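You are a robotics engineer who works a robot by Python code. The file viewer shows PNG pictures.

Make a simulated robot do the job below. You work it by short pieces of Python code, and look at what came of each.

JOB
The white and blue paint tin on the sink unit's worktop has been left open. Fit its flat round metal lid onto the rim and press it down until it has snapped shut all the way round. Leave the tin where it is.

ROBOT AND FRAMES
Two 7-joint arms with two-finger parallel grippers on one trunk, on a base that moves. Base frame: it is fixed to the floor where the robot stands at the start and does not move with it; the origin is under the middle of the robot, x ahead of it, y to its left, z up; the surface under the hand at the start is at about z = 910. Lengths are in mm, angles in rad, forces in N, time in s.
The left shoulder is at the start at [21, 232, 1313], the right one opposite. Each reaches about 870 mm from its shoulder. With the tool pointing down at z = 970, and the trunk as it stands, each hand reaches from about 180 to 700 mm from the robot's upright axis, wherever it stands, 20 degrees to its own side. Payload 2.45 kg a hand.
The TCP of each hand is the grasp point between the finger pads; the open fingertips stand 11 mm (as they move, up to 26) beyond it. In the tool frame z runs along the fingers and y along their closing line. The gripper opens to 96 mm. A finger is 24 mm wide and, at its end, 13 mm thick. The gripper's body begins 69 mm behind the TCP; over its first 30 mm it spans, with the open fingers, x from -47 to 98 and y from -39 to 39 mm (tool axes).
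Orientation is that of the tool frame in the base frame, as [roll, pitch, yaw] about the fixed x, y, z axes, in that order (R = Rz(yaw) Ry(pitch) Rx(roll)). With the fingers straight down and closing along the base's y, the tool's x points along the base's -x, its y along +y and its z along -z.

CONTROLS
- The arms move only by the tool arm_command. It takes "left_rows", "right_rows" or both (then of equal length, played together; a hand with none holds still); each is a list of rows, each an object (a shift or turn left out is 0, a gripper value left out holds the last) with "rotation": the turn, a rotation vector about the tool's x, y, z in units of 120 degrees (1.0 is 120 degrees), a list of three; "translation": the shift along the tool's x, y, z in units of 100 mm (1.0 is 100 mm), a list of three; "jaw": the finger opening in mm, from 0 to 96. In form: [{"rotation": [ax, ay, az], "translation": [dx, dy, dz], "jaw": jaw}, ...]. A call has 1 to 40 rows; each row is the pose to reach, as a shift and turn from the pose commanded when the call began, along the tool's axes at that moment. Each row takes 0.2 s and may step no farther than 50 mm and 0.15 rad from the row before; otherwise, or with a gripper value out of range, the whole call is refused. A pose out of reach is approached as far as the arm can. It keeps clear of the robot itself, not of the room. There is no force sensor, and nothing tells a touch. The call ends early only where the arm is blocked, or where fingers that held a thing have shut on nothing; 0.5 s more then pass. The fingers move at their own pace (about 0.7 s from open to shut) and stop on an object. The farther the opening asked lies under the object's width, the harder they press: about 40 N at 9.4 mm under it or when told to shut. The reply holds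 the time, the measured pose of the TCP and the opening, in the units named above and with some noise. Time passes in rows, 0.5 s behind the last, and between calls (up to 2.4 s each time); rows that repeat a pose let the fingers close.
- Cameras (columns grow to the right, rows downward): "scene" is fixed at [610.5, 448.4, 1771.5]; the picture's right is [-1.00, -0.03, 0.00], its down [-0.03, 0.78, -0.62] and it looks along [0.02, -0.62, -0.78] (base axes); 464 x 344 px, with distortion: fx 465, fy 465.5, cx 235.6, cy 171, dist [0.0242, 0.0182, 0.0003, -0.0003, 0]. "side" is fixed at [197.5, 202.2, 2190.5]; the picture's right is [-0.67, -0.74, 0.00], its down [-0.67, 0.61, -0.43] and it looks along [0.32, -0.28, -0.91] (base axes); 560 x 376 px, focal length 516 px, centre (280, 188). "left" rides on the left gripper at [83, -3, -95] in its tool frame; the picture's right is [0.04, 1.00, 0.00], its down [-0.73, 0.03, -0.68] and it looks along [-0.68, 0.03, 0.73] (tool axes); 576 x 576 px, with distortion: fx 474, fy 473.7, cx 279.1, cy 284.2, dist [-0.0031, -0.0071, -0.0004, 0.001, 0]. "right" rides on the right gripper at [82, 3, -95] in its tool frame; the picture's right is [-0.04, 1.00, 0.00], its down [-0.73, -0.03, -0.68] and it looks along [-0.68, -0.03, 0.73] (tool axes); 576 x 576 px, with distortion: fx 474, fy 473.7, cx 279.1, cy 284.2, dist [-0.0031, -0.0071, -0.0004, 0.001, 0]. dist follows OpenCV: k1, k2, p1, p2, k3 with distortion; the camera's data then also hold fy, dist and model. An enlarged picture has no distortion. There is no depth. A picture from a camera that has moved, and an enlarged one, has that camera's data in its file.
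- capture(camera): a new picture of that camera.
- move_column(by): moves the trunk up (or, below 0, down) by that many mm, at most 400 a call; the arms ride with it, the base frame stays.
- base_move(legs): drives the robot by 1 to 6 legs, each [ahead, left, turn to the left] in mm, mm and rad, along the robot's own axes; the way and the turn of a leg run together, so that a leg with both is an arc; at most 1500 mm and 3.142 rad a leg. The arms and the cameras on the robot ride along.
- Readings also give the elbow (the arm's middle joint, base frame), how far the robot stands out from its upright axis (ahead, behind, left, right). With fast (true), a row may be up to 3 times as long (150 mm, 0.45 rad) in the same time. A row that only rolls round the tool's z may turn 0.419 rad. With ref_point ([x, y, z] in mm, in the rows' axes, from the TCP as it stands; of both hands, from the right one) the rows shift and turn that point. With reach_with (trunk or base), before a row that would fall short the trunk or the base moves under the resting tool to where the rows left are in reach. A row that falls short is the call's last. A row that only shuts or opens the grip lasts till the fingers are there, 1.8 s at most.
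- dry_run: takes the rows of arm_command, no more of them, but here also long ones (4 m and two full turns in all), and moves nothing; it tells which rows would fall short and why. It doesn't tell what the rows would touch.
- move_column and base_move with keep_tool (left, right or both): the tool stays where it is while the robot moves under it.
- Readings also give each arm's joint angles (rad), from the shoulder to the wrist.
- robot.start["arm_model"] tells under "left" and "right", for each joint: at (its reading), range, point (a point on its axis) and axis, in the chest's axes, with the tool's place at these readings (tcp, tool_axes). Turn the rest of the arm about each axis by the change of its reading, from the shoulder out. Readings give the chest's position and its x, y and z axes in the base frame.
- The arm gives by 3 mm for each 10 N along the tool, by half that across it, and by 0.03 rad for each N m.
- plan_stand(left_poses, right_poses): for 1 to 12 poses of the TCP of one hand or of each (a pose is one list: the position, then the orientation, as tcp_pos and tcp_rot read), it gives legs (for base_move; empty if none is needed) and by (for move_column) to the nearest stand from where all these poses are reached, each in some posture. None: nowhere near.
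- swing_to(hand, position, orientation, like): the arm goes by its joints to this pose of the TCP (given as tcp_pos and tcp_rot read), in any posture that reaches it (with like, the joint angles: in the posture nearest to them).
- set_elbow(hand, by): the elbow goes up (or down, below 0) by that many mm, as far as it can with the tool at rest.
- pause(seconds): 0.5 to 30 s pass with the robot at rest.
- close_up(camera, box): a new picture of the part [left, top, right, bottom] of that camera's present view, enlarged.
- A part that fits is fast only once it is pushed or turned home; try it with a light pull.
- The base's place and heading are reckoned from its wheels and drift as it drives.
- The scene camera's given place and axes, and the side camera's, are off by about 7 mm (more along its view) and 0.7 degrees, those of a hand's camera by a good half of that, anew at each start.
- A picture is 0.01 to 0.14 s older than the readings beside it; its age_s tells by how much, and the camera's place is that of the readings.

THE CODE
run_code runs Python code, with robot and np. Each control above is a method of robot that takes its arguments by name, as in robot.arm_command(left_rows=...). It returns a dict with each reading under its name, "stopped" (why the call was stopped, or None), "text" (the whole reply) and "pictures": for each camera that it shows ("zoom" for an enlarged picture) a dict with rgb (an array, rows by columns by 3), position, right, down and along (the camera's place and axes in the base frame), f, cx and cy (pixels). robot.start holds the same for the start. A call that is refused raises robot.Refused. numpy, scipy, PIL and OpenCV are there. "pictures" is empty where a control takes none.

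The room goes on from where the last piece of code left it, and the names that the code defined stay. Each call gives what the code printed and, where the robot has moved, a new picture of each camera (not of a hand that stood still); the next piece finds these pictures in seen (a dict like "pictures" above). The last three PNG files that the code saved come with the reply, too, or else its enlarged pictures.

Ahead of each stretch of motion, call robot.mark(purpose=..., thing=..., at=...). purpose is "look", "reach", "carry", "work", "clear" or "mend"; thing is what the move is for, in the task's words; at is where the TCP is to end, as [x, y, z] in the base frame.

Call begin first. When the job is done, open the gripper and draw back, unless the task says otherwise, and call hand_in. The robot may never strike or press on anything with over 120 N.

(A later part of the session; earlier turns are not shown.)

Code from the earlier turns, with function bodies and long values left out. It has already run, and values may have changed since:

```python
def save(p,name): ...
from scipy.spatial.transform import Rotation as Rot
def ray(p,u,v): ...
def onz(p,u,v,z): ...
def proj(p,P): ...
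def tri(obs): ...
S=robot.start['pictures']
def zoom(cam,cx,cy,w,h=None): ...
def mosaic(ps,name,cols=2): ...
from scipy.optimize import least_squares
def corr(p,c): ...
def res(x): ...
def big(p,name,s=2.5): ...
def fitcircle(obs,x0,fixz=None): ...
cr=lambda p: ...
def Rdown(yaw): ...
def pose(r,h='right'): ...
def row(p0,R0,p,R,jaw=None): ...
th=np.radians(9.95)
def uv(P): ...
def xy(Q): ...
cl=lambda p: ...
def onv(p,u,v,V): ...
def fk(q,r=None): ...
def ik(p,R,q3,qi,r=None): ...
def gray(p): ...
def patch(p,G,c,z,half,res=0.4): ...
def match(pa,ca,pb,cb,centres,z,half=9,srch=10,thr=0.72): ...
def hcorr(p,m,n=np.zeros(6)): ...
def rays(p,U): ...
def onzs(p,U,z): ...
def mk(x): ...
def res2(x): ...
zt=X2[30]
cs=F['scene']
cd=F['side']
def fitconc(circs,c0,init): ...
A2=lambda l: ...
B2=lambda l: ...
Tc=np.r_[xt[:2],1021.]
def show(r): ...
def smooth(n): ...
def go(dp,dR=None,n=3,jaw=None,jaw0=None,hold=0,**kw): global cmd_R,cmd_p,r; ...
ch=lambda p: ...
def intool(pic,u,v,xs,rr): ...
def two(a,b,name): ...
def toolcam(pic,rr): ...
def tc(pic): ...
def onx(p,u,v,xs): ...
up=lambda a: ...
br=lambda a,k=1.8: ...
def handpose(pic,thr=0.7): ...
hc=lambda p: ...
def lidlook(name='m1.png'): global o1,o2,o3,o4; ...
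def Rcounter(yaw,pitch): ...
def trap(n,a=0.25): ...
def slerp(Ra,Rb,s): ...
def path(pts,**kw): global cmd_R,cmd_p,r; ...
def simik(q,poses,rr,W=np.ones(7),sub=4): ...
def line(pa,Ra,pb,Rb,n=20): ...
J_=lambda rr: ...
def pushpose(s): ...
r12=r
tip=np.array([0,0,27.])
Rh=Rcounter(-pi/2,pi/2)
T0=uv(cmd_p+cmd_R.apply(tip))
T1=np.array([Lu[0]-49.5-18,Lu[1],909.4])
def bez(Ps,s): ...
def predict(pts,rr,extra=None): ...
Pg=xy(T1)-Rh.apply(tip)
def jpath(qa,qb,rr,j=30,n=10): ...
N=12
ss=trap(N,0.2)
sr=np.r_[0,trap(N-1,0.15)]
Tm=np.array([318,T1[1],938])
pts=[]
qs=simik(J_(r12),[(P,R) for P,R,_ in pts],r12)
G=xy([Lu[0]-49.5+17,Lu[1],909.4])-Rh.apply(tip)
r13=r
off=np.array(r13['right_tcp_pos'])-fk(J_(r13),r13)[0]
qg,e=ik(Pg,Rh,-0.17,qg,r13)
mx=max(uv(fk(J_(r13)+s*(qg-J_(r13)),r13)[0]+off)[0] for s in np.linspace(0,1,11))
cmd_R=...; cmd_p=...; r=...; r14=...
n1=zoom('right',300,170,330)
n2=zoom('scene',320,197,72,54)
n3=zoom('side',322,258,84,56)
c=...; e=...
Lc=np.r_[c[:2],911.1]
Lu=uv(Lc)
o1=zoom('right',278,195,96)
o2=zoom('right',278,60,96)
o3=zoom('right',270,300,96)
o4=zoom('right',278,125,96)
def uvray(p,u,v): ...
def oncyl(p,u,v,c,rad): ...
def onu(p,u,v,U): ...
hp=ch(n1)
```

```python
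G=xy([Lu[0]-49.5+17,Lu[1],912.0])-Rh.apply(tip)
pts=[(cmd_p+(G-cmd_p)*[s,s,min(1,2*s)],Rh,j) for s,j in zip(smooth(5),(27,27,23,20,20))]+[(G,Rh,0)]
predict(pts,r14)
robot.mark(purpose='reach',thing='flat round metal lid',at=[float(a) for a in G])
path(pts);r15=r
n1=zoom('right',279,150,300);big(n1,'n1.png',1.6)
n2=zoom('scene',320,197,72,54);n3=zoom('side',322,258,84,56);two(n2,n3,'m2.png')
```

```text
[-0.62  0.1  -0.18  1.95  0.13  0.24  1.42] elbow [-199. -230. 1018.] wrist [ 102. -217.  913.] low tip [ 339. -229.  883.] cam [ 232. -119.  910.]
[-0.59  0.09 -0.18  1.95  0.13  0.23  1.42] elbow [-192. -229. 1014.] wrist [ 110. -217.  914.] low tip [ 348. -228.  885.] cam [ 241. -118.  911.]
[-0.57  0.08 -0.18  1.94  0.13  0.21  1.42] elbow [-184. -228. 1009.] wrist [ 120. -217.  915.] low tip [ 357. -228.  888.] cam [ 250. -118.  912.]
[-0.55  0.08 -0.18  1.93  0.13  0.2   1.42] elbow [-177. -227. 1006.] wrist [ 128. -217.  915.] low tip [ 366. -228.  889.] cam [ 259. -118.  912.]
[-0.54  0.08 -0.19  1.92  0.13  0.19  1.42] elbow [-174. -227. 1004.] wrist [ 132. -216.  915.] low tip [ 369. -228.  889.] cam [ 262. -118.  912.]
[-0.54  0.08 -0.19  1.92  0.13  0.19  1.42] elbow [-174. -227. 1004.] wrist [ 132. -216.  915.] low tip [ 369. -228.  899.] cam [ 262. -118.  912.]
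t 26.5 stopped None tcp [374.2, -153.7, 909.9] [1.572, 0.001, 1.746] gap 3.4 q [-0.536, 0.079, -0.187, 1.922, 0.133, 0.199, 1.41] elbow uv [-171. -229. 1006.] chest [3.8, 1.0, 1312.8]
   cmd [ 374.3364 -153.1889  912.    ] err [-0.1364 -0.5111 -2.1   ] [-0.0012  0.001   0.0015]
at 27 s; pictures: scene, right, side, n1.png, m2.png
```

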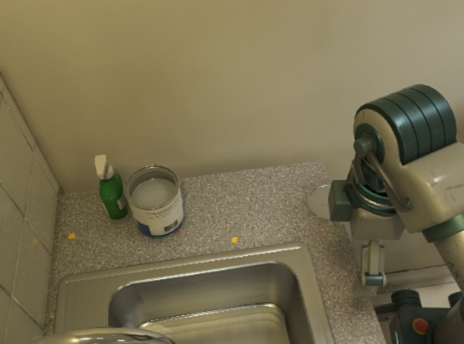

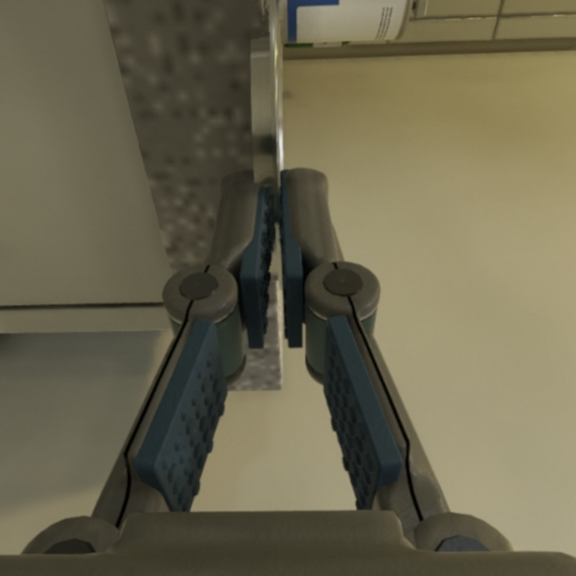

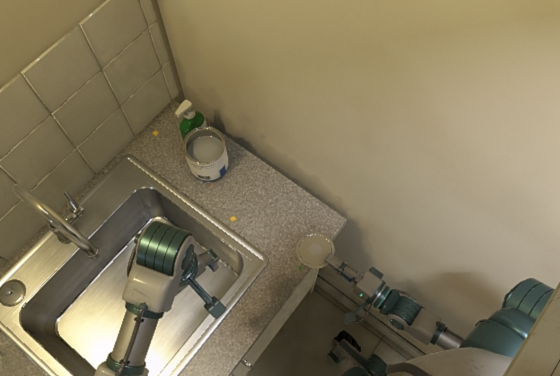

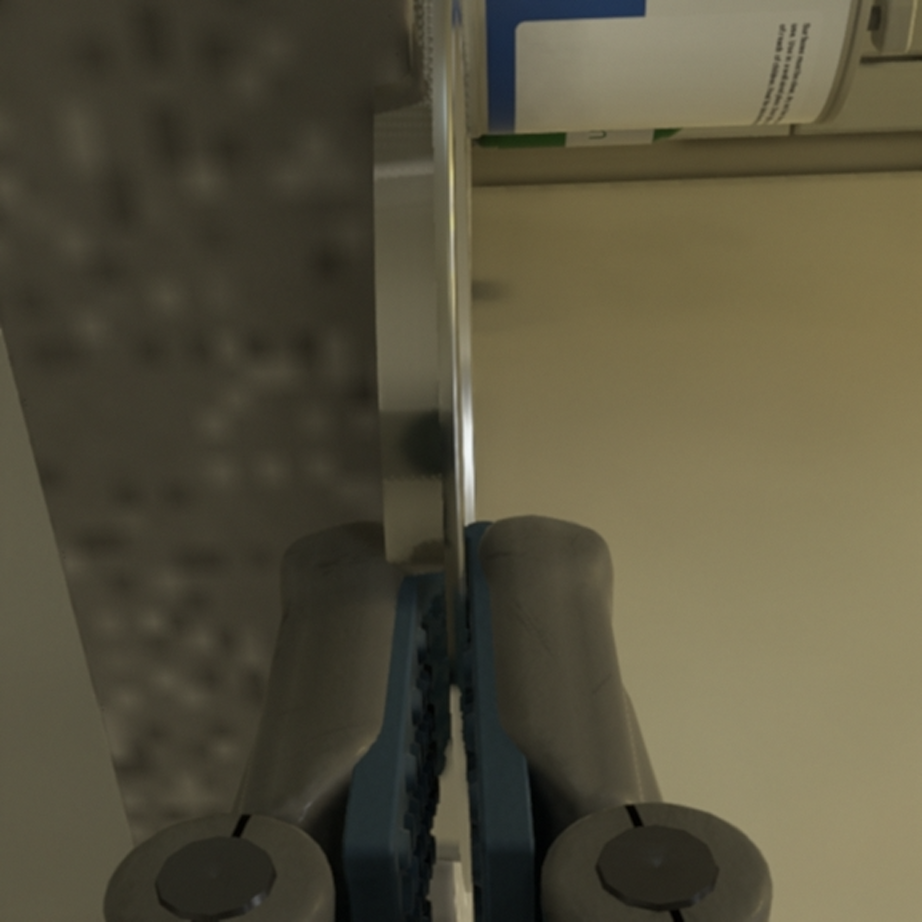

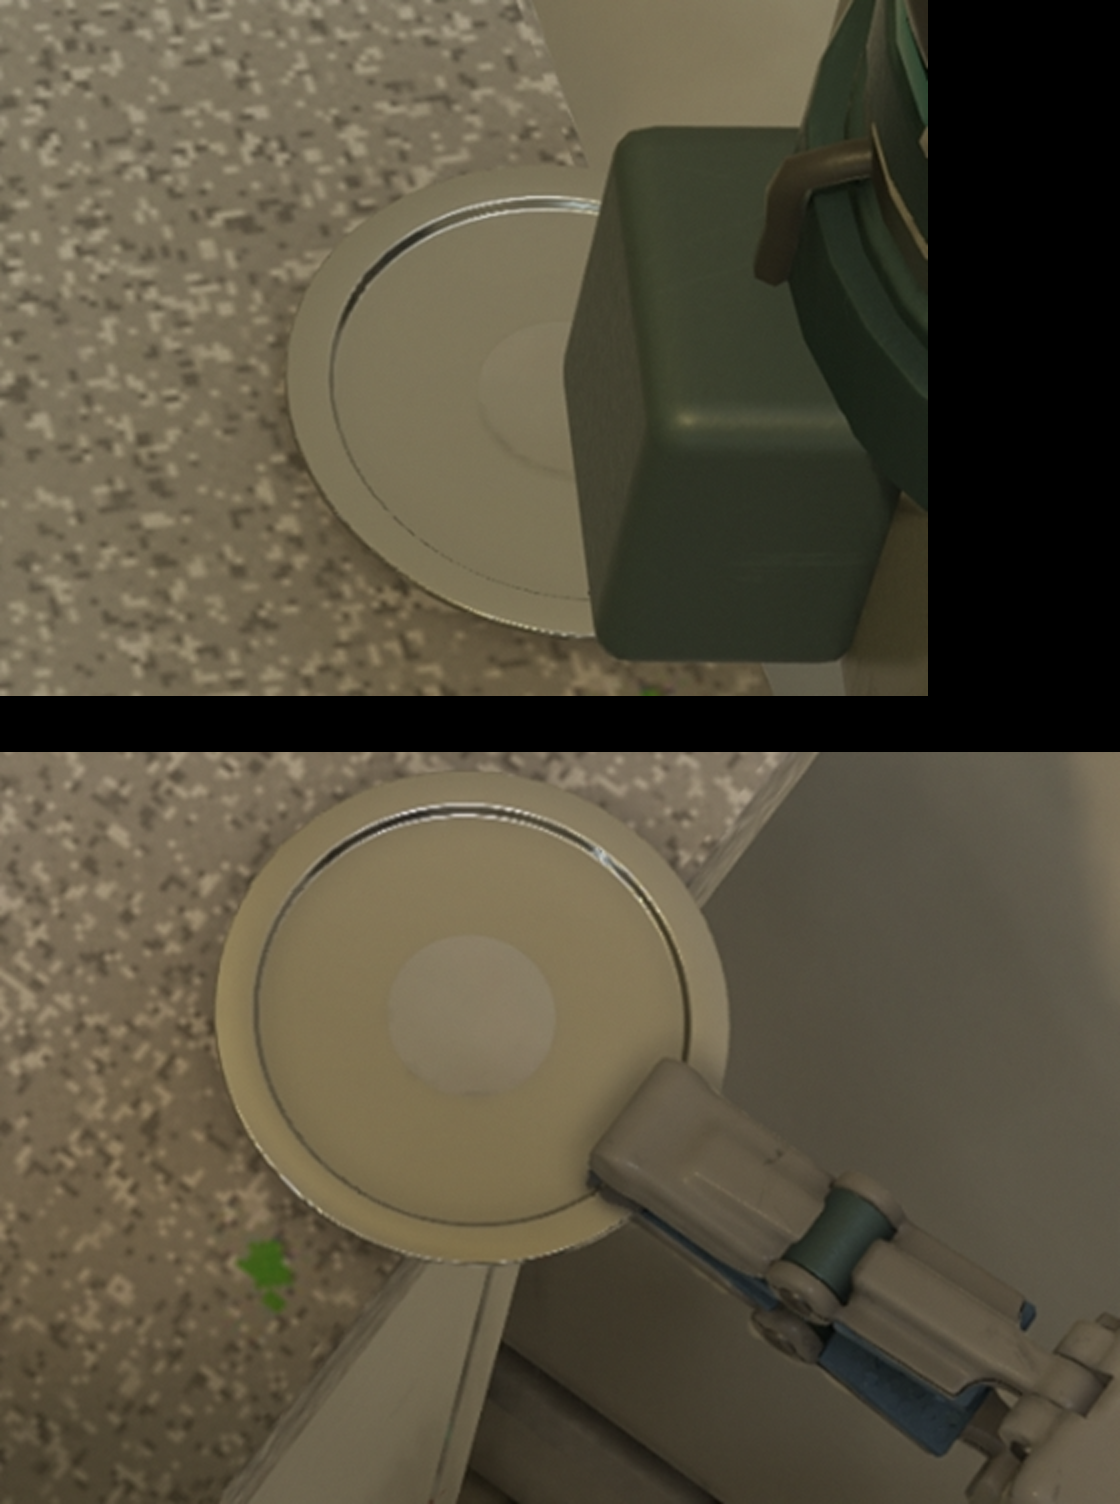

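```python
LT=pose(r15)[1].inv().apply(Lc-pose(r15)[0]);print('lid in tool',LT)
def clear(q,rr):
    o=fk(q,rr);P=o[0]+off;R=o[1]
    S_=[(P+R.apply([0,0,109]),3),(P+R.apply([49,0,60]),3),(P+R.apply([-49,0,60]),3),(P+R.apply([0,-9,20]),8),(P+R.apply([0,0,-17]),26),(P+R.apply([0,0,-85]),48),(P+R.apply([85,0,-90]),25),(P+R.apply([0,0,-140]),50),(o[2][5],60),((o[2][5]+o[2][3])/2,55),(o[2][3],65)]
    dw=[np.hypot(max(0,384-uv(p)[0]),max(0,p[2]-zt))-a for p,a in S_];dv=[uv(p)[1]+380-a for p,a in S_]
    return uv(P).round(0),uv(o[2][3]).round(0),'worktop',round(min(dw)),int(np.argmin(dw)),'wall',round(min(dv)),'tilt',round(np.degrees(np.arccos(abs(R.apply([0,1,0])[2]))),1)
lift=[(cmd_p+xy([0,0,z]),Rh,0) for z in(4,13,24,31)]
predict(lift,r15)
ql=simik(J_(r15),[(P,R) for P,R,_ in lift],r15)[-1]
Rcar=Rot.from_euler('z',-th-np.radians(6))*Rh;Pcar=np.array([545,-170,1050.])
for q3 in(-0.3,-0.15,0):
    qc,e=ik(Pcar,Rcar,q3,np.array([0.1,0,q3,1.7,-0.7,-0.3,2.2]),r15);print(qc.round(3),round(e,2),uv(fk(qc,r15)[2][3]).round(0))
qc,e=ik(Pcar,Rcar,-0.1,np.array([0.1,0,-0.1,1.7,-0.7,-0.3,2.2]),r15);print(qc)
for s in np.linspace(0,1,11):print(clear(ql+s*(qc-ql),r15))
print('chest front',[onz(cd(S['side']),395,362,z) for z in(1100,1300)])
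```

```text
lid in tool [ 0.3865  1.2723 59.7218]
[-0.54  0.08 -0.19  1.94  0.13  0.18  1.41] elbow [-175. -226. 1005.] wrist [ 132. -216.  919.] low tip [ 369. -228.  903.] cam [ 262. -118.  916.]
[-0.55  0.07 -0.18  1.97  0.13  0.15  1.41] elbow [-177. -225. 1006.] wrist [ 132. -216.  928.] low tip [ 369. -228.  912.] cam [ 262. -118.  925.]
[-0.56  0.07 -0.18  2.01  0.13  0.12  1.4 ] elbow [-179. -224. 1007.] wrist [ 132. -216.  939.] low tip [ 369. -228.  923.] cam [ 262. -118.  936.]
[-0.56  0.07 -0.18  2.03  0.13  0.1   1.4 ] elbow [-180. -223. 1008.] wrist [ 132. -216.  946.] low tip [ 369. -228.  930.] cam [ 262. -118.  943.]
[-0.008  0.064 -0.3    1.956 -0.855 -0.55   2.41 ] 0.0 [   0. -250.  971.]
[-0.053 -0.131 -0.15   1.956 -0.68  -0.398  2.069] 0.0 [  -3. -186.  973.]
[-0.069 -0.334 -0.     1.956 -0.264 -0.295  1.49 ] 0.0 [   4. -123.  988.]
[-0.0616 -0.1989 -0.1     1.9559 -0.5739 -0.3551  1.9078]
(array([ 342., -216.,  943.]), array([-180., -223., 1008.]), 'worktop', 26, 3, 'wall', 92, 'tilt', np.float64(0.0))
(array([ 361., -217.,  949.]), array([-164., -217., 1000.]), 'worktop', 25, 3, 'wall', 98, 'tilt', np.float64(0.6))
(array([ 380., -219.,  957.]), array([-147., -211.,  993.]), 'worktop', 27, 4, 'wall', 104, 'tilt', np.float64(1.0))
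(array([ 399., -222.,  965.]), array([-129., -205.,  987.]), 'worktop', 31, 4, 'wall', 104, 'tilt', np.float64(1.4))
(array([ 417., -226.,  974.]), array([-111., -199.,  983.]), 'worktop', 37, 5, 'wall', 99, 'tilt', np.float64(1.6))
(array([ 434., -230.,  984.]), array([ -93., -193.,  979.]), 'worktop', 36, 5, 'wall', 93, 'tilt', np.float64(1.8))
(array([ 451., -236.,  995.]), array([ -75., -187.,  976.]), 'worktop', 42, 5, 'wall', 86, 'tilt', np.float64(1.8))
(array([ 466., -241., 1007.]), array([ -57., -181.,  975.]), 'worktop', 52, 5, 'wall', 78, 'tilt', np.float64(1.6))
(array([ 481., -248., 1021.]), array([ -38., -175.,  974.]), 'worktop', 65, 5, 'wall', 70, 'tilt', np.float64(1.2))
(array([ 495., -255., 1035.]), array([ -20., -170.,  975.]), 'worktop', 79, 5, 'wall', 61, 'tilt', np.float64(0.7))
code43:7: RuntimeWarning: invalid value encountered in arccos
  return uv(P).round(0),uv(o[2][3]).round(0),'worktop',round(min(dw)),int(np.argmin(dw)),'wall',round(min(dv)),'tilt',round(np.degrees(np.arccos(abs(R.apply([0,1,0])[2]))),1)
(array([ 507., -262., 1050.]), array([  -1., -164.,  977.]), 'worktop', 93, 7, 'wall', 52, 'tilt', np.float64(nan))
chest front [array([ 122.8648,  -46.9879, 1100.    ]), array([ 137.5088,   -1.2416, 1300.    ])]
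at 27 s; pictures: none, as the robot has not moved
```

```python
Tu=uv(Tc);psi=np.radians(-12)
Rpl=Rot.from_euler('z',psi)*Rh
Ppl=np.r_[Tc[:2],1026]-Rpl.apply([0,0,LT[2]+22])
robot.mark(purpose='carry',thing='flat round metal lid',at=[float(a) for a in Ppl])
path(lift);assert not r['stopped'] and r['right_finger_gap']>2
qc,e=ik(Pcar,Rcar,-0.2,qc,r)
r=robot.swing_to(hand='right',position=[float(a) for a in Pcar],orientation=[float(a) for a in Rcar.as_euler('xyz')],like=[float(a) for a in qc]);show(r)
cmd_p=Pcar.copy();cmd_R=Rcar;r16=r
n1=zoom('right',279,150,300);big(n1,'n1.png',1.3)
```

```text
t 27.7 stopped None tcp [374.6, -155.2, 944.4] [1.574, 0.002, 1.746] gap 7.2 q [-0.56, 0.07, -0.178, 2.037, 0.134, 0.103, 1.396] elbow uv [-179. -224. 1010.] chest [3.9, 0.9, 1312.8]
   cmd [ 374.3364 -153.1889  943.    ] err [ 0.2636 -2.0111  1.4   ] [-0.0025  0.0028  0.0015]
t 29.5 stopped None tcp [544.0, -170.4, 1049.6] [1.576, 0.002, 1.464] gap 3.5 q [-0.049, -0.084, -0.19, 1.967, -0.737, -0.442, 2.164] elbow uv [  -2. -199.  972.] chest [5.4, 1.6, 1310.9]
at 30 s; pictures: scene, right, side, n1.png
```

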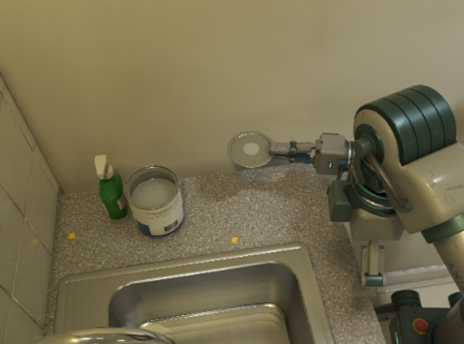

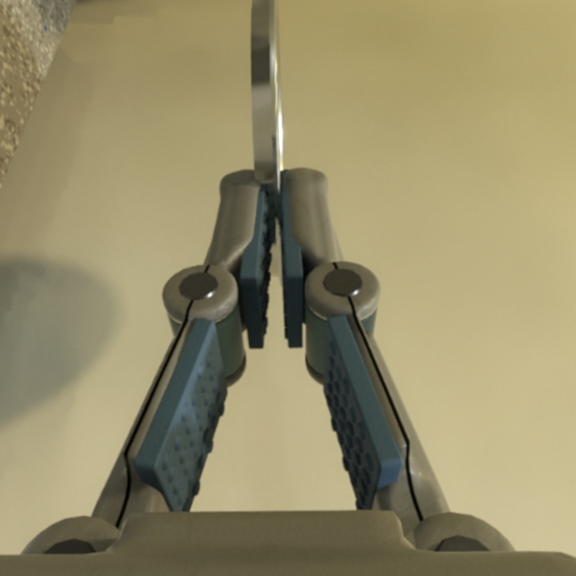

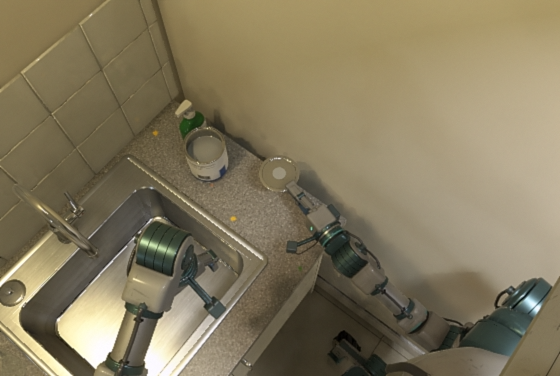

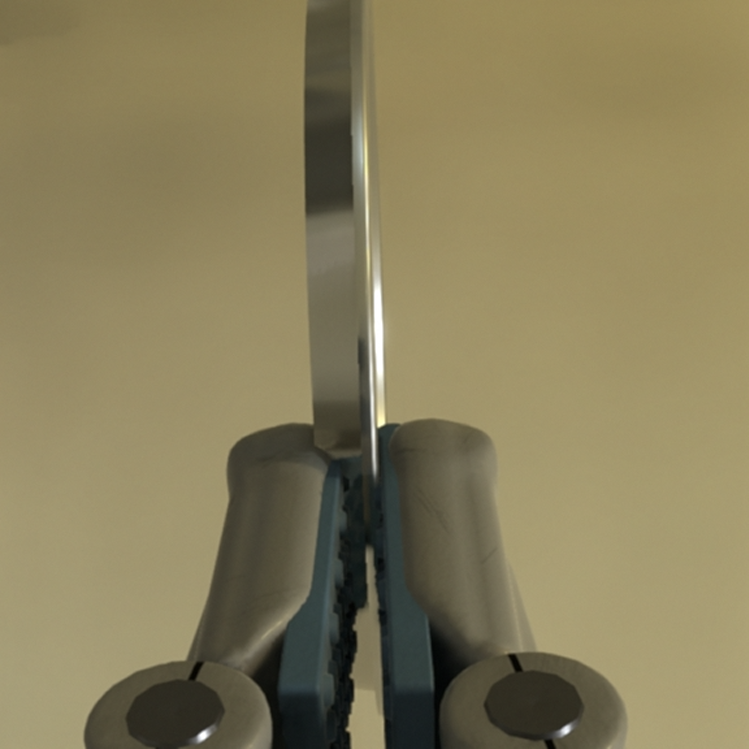

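```python
dl=Rot.from_euler('z',th/2).apply([122.2,21,0])
r=robot.base_move(legs=[[float(dl[0]),float(dl[1]),float(th+0.001)]]);r17=r
print(r['text']);show(r);print(uv(r['right_tcp_pos']),uv(np.r_[r['robot x, y, heading'][:2],0]))
n2=zoom('scene',175,200,128,96);n3=zoom('side',205,160,126,84);two(n2,n3,'m2.png')
```

```text
time: 31.4
left_tcp_pos: [556.7, 286.6, 1262.3]
left_tcp_rot: [-3.139, -0.001, -2.97]
left_finger_gap: 96.1
left_joint angles: [1.67, 0.634, -1.239, 1.691, 1.702, -1.944, 1.096]
left_elbow: [352.8, 499.4, 1350.4]
right_tcp_pos: [679.8, -33.6, 1050.9]
right_tcp_rot: [1.574, 0.0, 1.634]
right_finger_gap: 3.5
right_joint angles: [-0.051, -0.086, -0.187, 1.963, -0.74, -0.431, 2.164]
right_elbow: [180.4, -148.7, 969.1]
trunk travel left (down, up): [-480.0, 87.0]
robot x, y, heading: [113.5, 37.1, 0.173]
stands out: [571.0, 302.0, 490.0, 291.0]
chest position: [120.0, 42.4, 1312.5]
chest axes: [[0.9855, 0.1696, -0.0063], [-0.1697, 0.9855, -0.0011], [0.006, 0.0022, 1.0]]
t 31.4 stopped None tcp [679.8, -33.6, 1050.9] [1.574, 0.0, 1.634] gap 3.5 q [-0.051, -0.086, -0.187, 1.963, -0.74, -0.431, 2.164] elbow uv [ 152. -178.  969.] chest [120.0, 42.4, 1312.5]
[ 663.7694 -150.5564 1050.9   ] [118.2033  16.9305   0.    ]
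at 31 s; pictures: scene, right, left, side, m2.png
```

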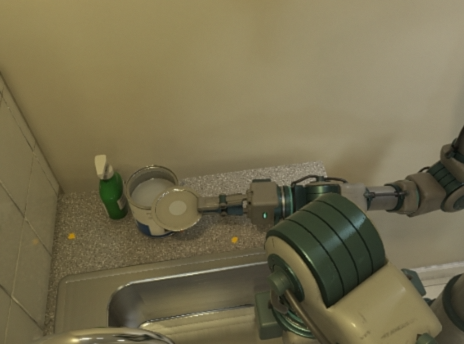

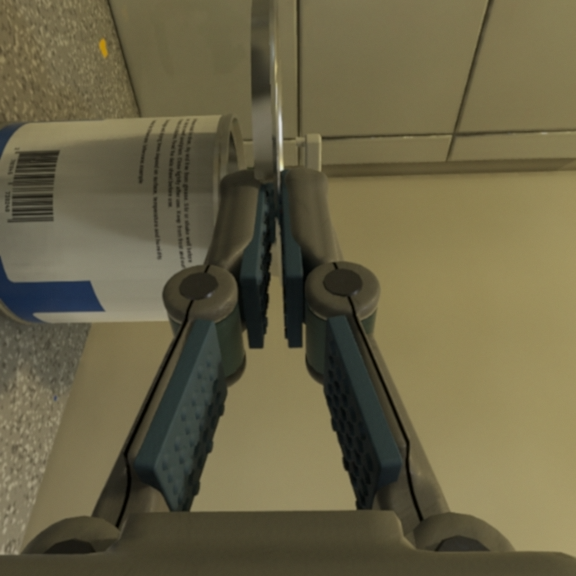

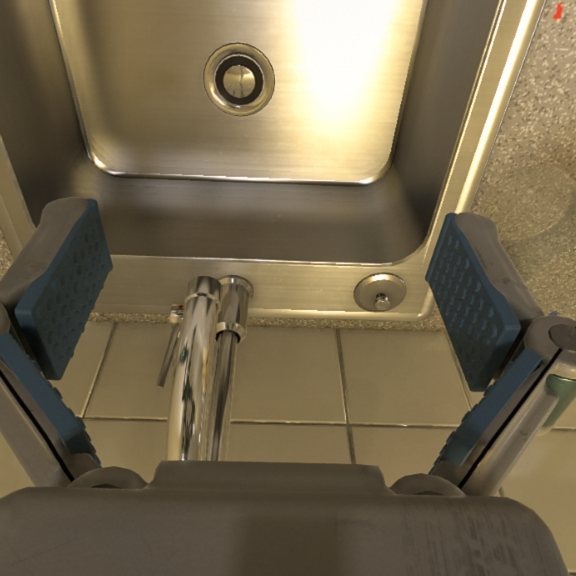

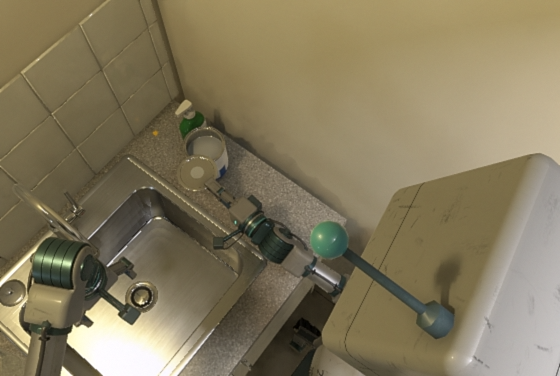

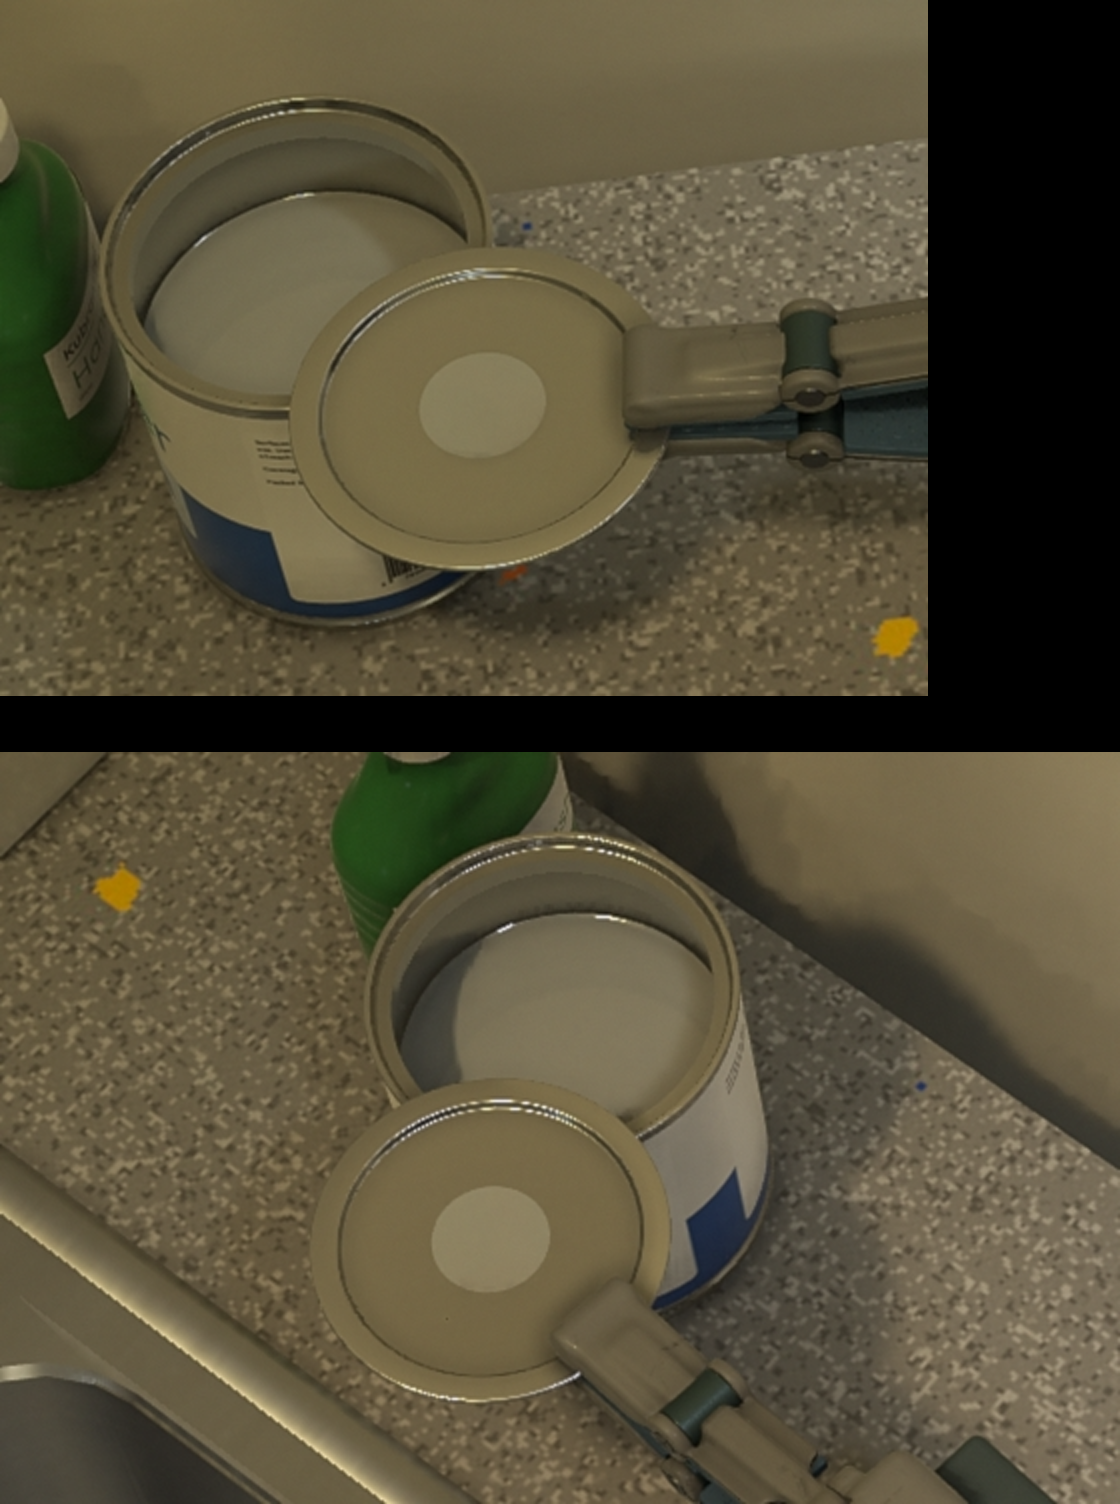

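```python
def fitlid(obs,x0,tiltprior=0.2):
    """obs: (picture, points, radius, depth under the flange top)"""
    def rr(x):
        n=np.array([x[3],x[4],1.]);n/=np.linalg.norm(n);out=[]
        for p,U,rad,dz in obs:
            c=x[:3]-dz*n;d=rays(p,U);o=np.array(p['position']);P=o+d*(((c-o)@n)/(d@n))[:,None]
            out.append((np.linalg.norm(P-c,axis=1)-rad)/0.2)
        return np.r_[np.concatenate(out),x[3:5]/tiltprior]
    s=least_squares(rr,np.r_[x0,0,0]);sd=np.sqrt(np.diag(np.linalg.inv(s.jac.T@s.jac)))
    print('lid uv',uv(s.x[:3]).round(2),'rel tin',(uv(s.x[:3])-Tu).round(2),'normal uv',uv([s.x[3],s.x[4],1]).round(4),'sd',sd.round(3),'rms',round(np.std(s.fun)*0.2,3));return s.x
x=fitlid([(cs(n2),A2([(290,420),(495,246),(470,568),(620,510)]),49.4,0),(cs(n2),A2([(319,415),(495,267),(470,543)]),42.05,0),(cs(n2),A2([(419,410),(546,400),(485,351),(479,459)]),16.24,1.45),
(cd(n3),B2([(311,1245),(671,1232),(500,1077),(485,1400)]),49.4,0),(cd(n3),B2([(338,1245),(644,1232),(500,1099),(485,1376)]),42.05,0),(cd(n3),B2([(431,1241),(551,1237),(493,1185),(489,1293)]),16.24,1.45)],[739,-30,1052])
p,R=pose(r17);print('by kinematics',uv(p+R.apply(LT)))
print('pins',tri([(cs(n2),*A2([(811,397)])[0]),(cd(n3),*B2([(677,1428)])[0])]))
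H17=seen['right'];nn=handpose(H17,0.65)
drift=x[:3]-(p+R.apply(LT));print('drift',drift)
cmd_p,cmd_R=pose(r17)
off=cmd_p-fk(J_(r17),r17)[0];print(off)
Ph=np.r_[Tc[:2],1033]-Rpl.apply([LT[0],0,LT[2]+27])-np.r_[drift[:2],0]
ss=trap(9,0.3)
pts=[(bez([cmd_p,np.r_[(cmd_p+0.9*(Ph-cmd_p))[:2],cmd_p[2]]-Rpl.apply([0,0,6]),Ph],s),slerp(cmd_R,Rpl,s),0) for s in ss]
predict(pts,r17)
print([(round(min(np.linalg.norm((P+R.apply([a,0,27])-Tc)[:2]) for a in(-12,0,12)),1),round(P[2],1)) for P,R,_ in pts])
```

```text
lid uv [ 726.81 -156.94 1048.3 ] rel tin [-48.01  75.66  27.3 ] normal uv [0.0048 0.0096 1.    ] sd [0.101 0.11  0.218 0.005 0.003] rms 0.233
by kinematics [ 723.1736 -156.756  1051.9809]
pins (array([ 659.5359,  -27.423 , 1056.3479]), [np.float64(1.7894519181886173), np.float64(1.7894519181885047)])
148 matches [-2.9528  0.7152 -0.2903  0.0031  0.0001  0.0008] 0.0798872037673584
drift [ 3.6171  0.4457 -3.6783]
[ 3.3647  2.4289 -2.3455]
[-0.05 -0.08 -0.18  1.96 -0.73 -0.44  2.16] elbow [ 152. -179.  971.] wrist [ 456. -132. 1054.] low tip [ 693. -145. 1038.] cam [ 596.  -47. 1051.]
[-0.04 -0.07 -0.17  1.96 -0.72 -0.44  2.17] elbow [ 154. -184.  971.] wrist [ 458. -140. 1054.] low tip [ 695. -154. 1038.] cam [ 600.  -56. 1051.]
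[-0.03 -0.05 -0.15  1.95 -0.71 -0.44  2.17] elbow [ 158. -190.  970.] wrist [ 462. -151. 1052.] low tip [ 699. -169. 1037.] cam [ 605.  -69. 1050.]
[-0.02 -0.04 -0.13  1.94 -0.7  -0.43  2.18] elbow [ 161. -194.  970.] wrist [ 467. -160. 1050.] low tip [ 703. -182. 1035.] cam [ 611.  -81. 1048.]
[-0.01 -0.04 -0.11  1.92 -0.71 -0.42  2.19] elbow [ 163. -195.  970.] wrist [ 471. -167. 1047.] low tip [ 707. -192. 1032.] cam [ 616.  -90. 1045.]
[-0.01 -0.05 -0.09  1.9  -0.72 -0.41  2.2 ] elbow [ 166. -193.  971.] wrist [ 475. -171. 1044.] low tip [ 710. -200. 1028.] cam [ 621.  -96. 1041.]
[-0.   -0.06 -0.07  1.88 -0.74 -0.39  2.21] elbow [ 167. -189.  971.] wrist [ 478. -173. 1039.] low tip [ 713. -206. 1024.] cam [ 625. -100. 1037.]
[-0.   -0.08 -0.05  1.87 -0.76 -0.38  2.21] elbow [ 168. -185.  972.] wrist [ 480. -174. 1036.] low tip [ 715. -208. 1021.] cam [ 628. -102. 1034.]
[ 0.   -0.08 -0.05  1.86 -0.77 -0.37  2.22] elbow [ 169. -183.  972.] wrist [ 480. -174. 1035.] low tip [ 710. -232. 1020.] cam [ 628. -102. 1033.]
[(np.float64(106.1), np.float64(1050.9)), (np.float64(98.7), np.float64(1050.7)), (np.float64(88.4), np.float64(1049.7)), (np.float64(79.9), np.float64(1047.7)), (np.float64(73.8), np.float64(1044.9)), (np.float64(69.4), np.float64(1041.2)), (np.float64(65.8), np.float64(1036.9)), (np.float64(63.9), np.float64(1034.0)), (np.float64(63.3), np.float64(1033.0))]
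at 31 s; pictures: none, as the robot has not moved
```

```python
Ph=np.r_[Tc[:2],1035]-Rpl.apply([LT[0],0,LT[2]+24])-np.r_[drift[:2],0]
pts=[(bez([cmd_p,np.r_[(cmd_p+0.9*(Ph-cmd_p))[:2],cmd_p[2]]-Rpl.apply([0,0,6]),Ph],s),slerp(cmd_R,Rpl,s),None) for s in ss]
path(pts);r18=r
def tinlook():
    global n1,n2,n3
    n2=zoom('scene',160,187,80,60);n3=zoom('side',209,149,84,56);two(n2,n3,'m2.png')
    n1=zoom('right',260,120,240);big(br(n1,1.3),'n1.png',2)
tinlook()
```

```text
t 33.4 stopped None tcp [717.1, -94.2, 1033.1] [1.571, 0.001, 1.536] gap 3.5 q [0.012, -0.075, -0.051, 1.861, -0.757, -0.377, 2.215] elbow uv [ 174. -185.  973.] chest [118.9, 42.4, 1312.7]
   cmd [ 716.0583  -93.0595 1035.    ] err [ 1.0417 -1.1405 -1.9   ] [-0.001   0.0002  0.001 ]
at 33 s; pictures: scene, right, side, m2.png, n1.png
```

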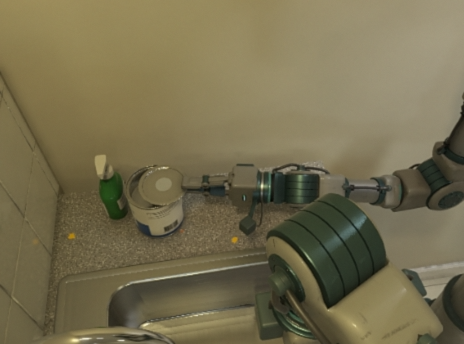

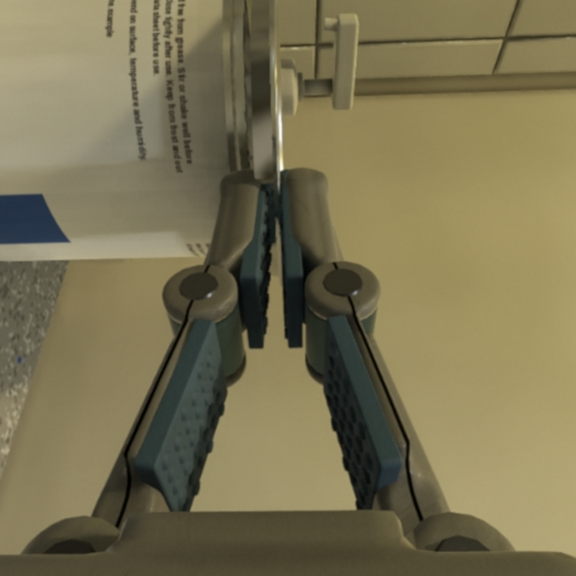

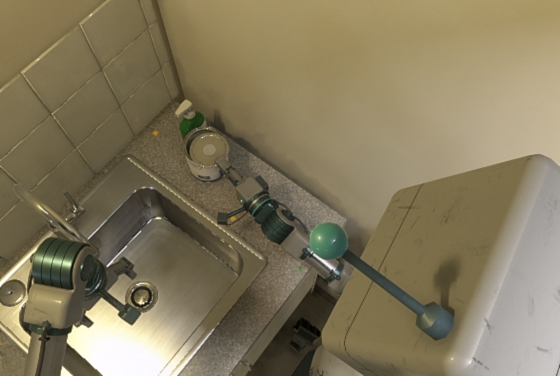

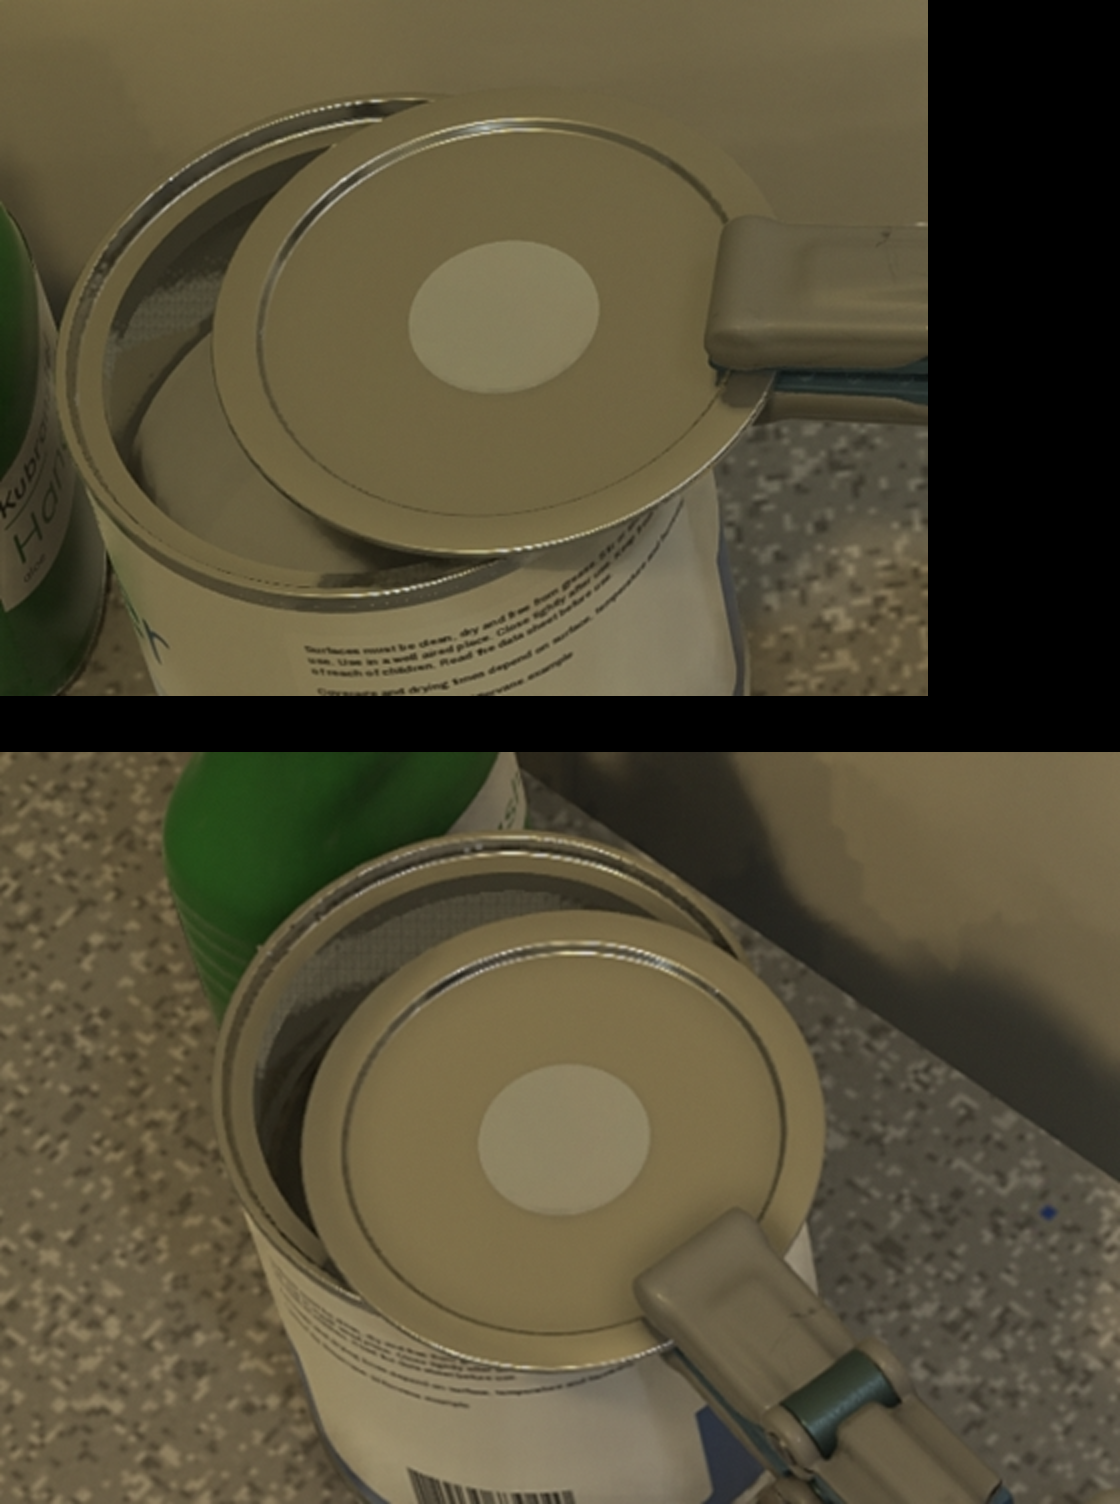

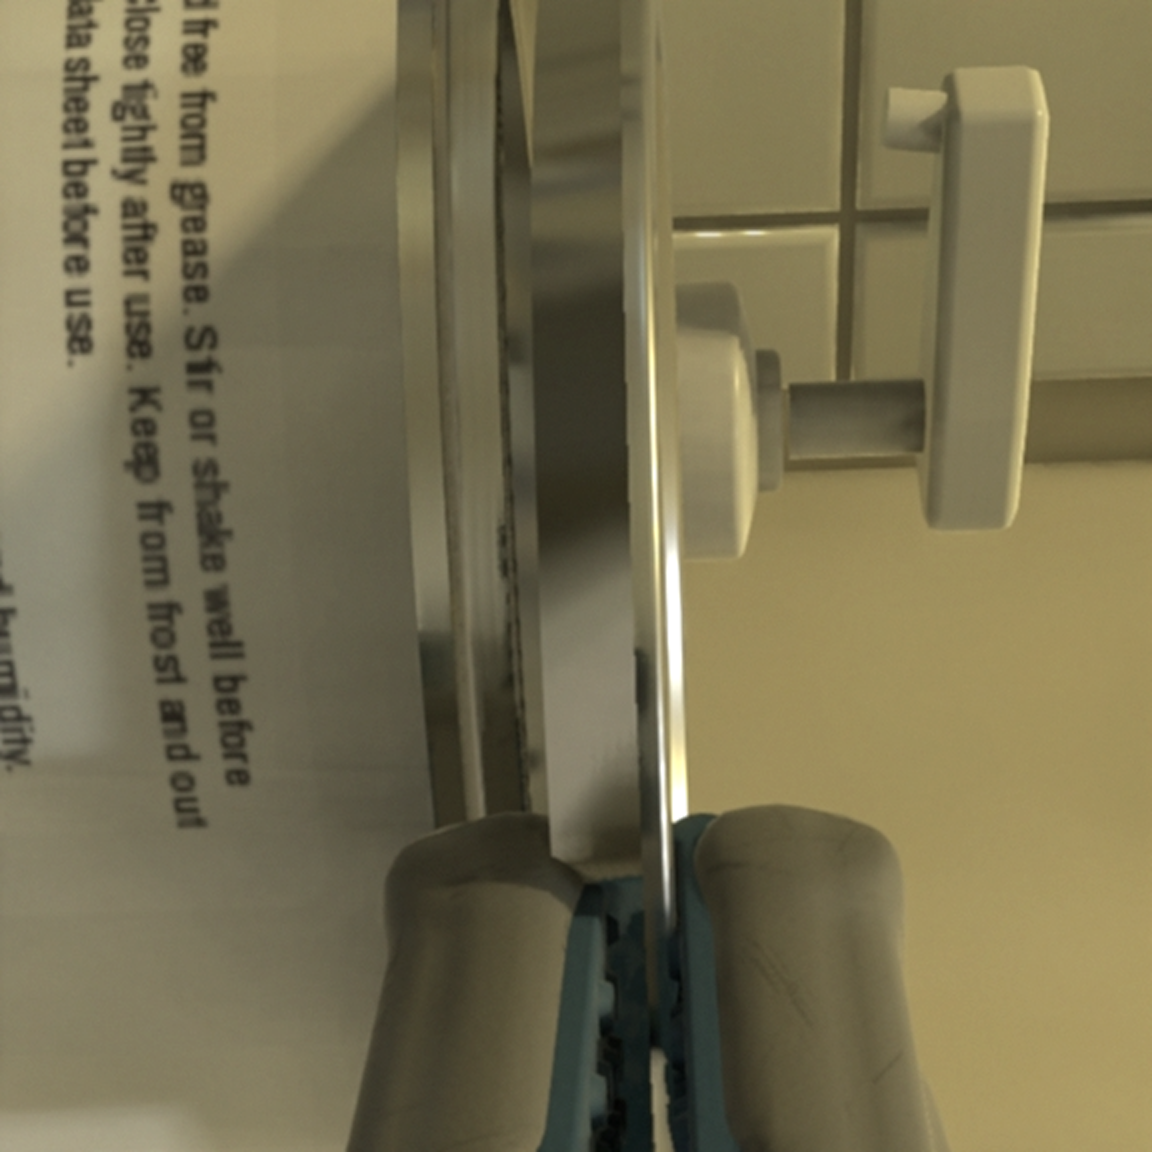

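```python
x=fitlid([(cs(n2),A2([(212,340),(530,85),(470,552),(720,455),(290,500)]),49.4,0),(cs(n2),A2([(256,335),(525,117),(480,516)]),42.05,0),(cs(n2),A2([(409,324),(600,310),(513,240),(496,394)]),16.24,1.45),
(cd(n3),B2([(301,1155),(826,1125),(580,910),(555,1369)]),49.4,0),(cd(n3),B2([(341,1150),(787,1125),(575,941),(555,1335)]),42.05,0),(cd(n3),B2([(478,1144),(651,1136),(569,1063),(560,1216)]),16.24,1.45)],[780,-94,1032])
p,R=pose(r18);print('lid rel tin in tool axes',R.inv().apply(x[:3]-Tc))
tp=onz(cs(n2),*A2([(714,368)])[0],x[2]+1);print('tip corner rel tin, tool axes',R.inv().apply(tp-Tc))
H18=seen['right']
hp=corr(ch(n1),np.r_[1,0,0,0,0,0])
print('chime top',oncyl(hp,497/2,200/2,Tu,53.9),oncyl(hp,510/2,600/2,Tu,53.9),'lid top',oncyl(hp,660/2,200/2,uv(x[:3]),49.4),oncyl(hp,680/2,600/2,uv(x[:3]),49.4),'plug bottom',oncyl(hp,532/2,200/2,uv(x[:3]),46),oncyl(hp,541/2,600/2,uv(x[:3]),46))
```

```text
lid uv [ 751.41 -227.49 1033.16] rel tin [-23.41   5.11  12.16] normal uv [0.0045 0.0075 1.    ] sd [0.099 0.118 0.206 0.005 0.003] rms 0.183
lid rel tin in tool axes [  0.147  12.155 -23.961]
tip corner rel tin, tool axes [ 11.1164  13.1582 -61.7865]
chime top [ 745.1451 -187.6061 1025.1171] [ 730.1556 -202.4311 1025.0446] lid top [ 733.0616 -181.6229 1034.2668] [ 716.3388 -192.7009 1034.8268] plug bottom [ 737.4255 -183.6659 1027.6075] [ 719.2682 -194.5837 1027.7321]
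at 33 s; pictures: none, as the robot has not moved
```

```python
dp=cmd_R.apply([0,0,4.5])+[0,0,-6.3]
path([(cmd_p+s*dp,cmd_R,None) for s in smooth(3)]);r19=r;print(r['text'])
tinlook()
```

```text
t 34.3 stopped None tcp [721.6, -95.1, 1029.8] [1.569, -0.001, 1.536] gap 3.5 q [0.019, -0.086, -0.035, 1.834, -0.77, -0.349, 2.222] elbow uv [ 178. -183.  972.] chest [118.9, 42.2, 1312.7]
   cmd [ 720.5554  -93.2205 1028.7   ] err [ 1.0446 -1.8795  1.1   ] [ 0.0009 -0.0018  0.001 ]
time: 34.3
left_tcp_pos: [557.0, 286.5, 1261.1]
left_tcp_rot: [-3.139, -0.001, -2.97]
left_finger_gap: 96.1
left_joint angles: [1.67, 0.634, -1.239, 1.691, 1.702, -1.944, 1.096]
left_elbow: [352.8, 499.4, 1350.4]
right_tcp_pos: [721.6, -95.1, 1029.8]
right_tcp_rot: [1.569, -0.001, 1.536]
right_finger_gap: 3.5
right_joint angles: [0.019, -0.086, -0.035, 1.834, -0.77, -0.349, 2.222]
right_elbow: [206.8, -149.6, 972.1]
right joints allow a turn about the tool's z of: [1.745, -6.283]
trunk travel left (down, up): [-480.0, 87.0]
robot x, y, heading: [113.5, 36.8, 0.173]
stands out: [602.0, 302.0, 490.0, 292.0]
chest position: [118.9, 42.2, 1312.7]
chest axes: [[0.9855, 0.1695, -0.0069], [-0.1696, 0.9855, -0.0008], [0.0067, 0.0019, 1.0]]
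at 34 s; pictures: scene, right, side, m2.png, n1.png
```

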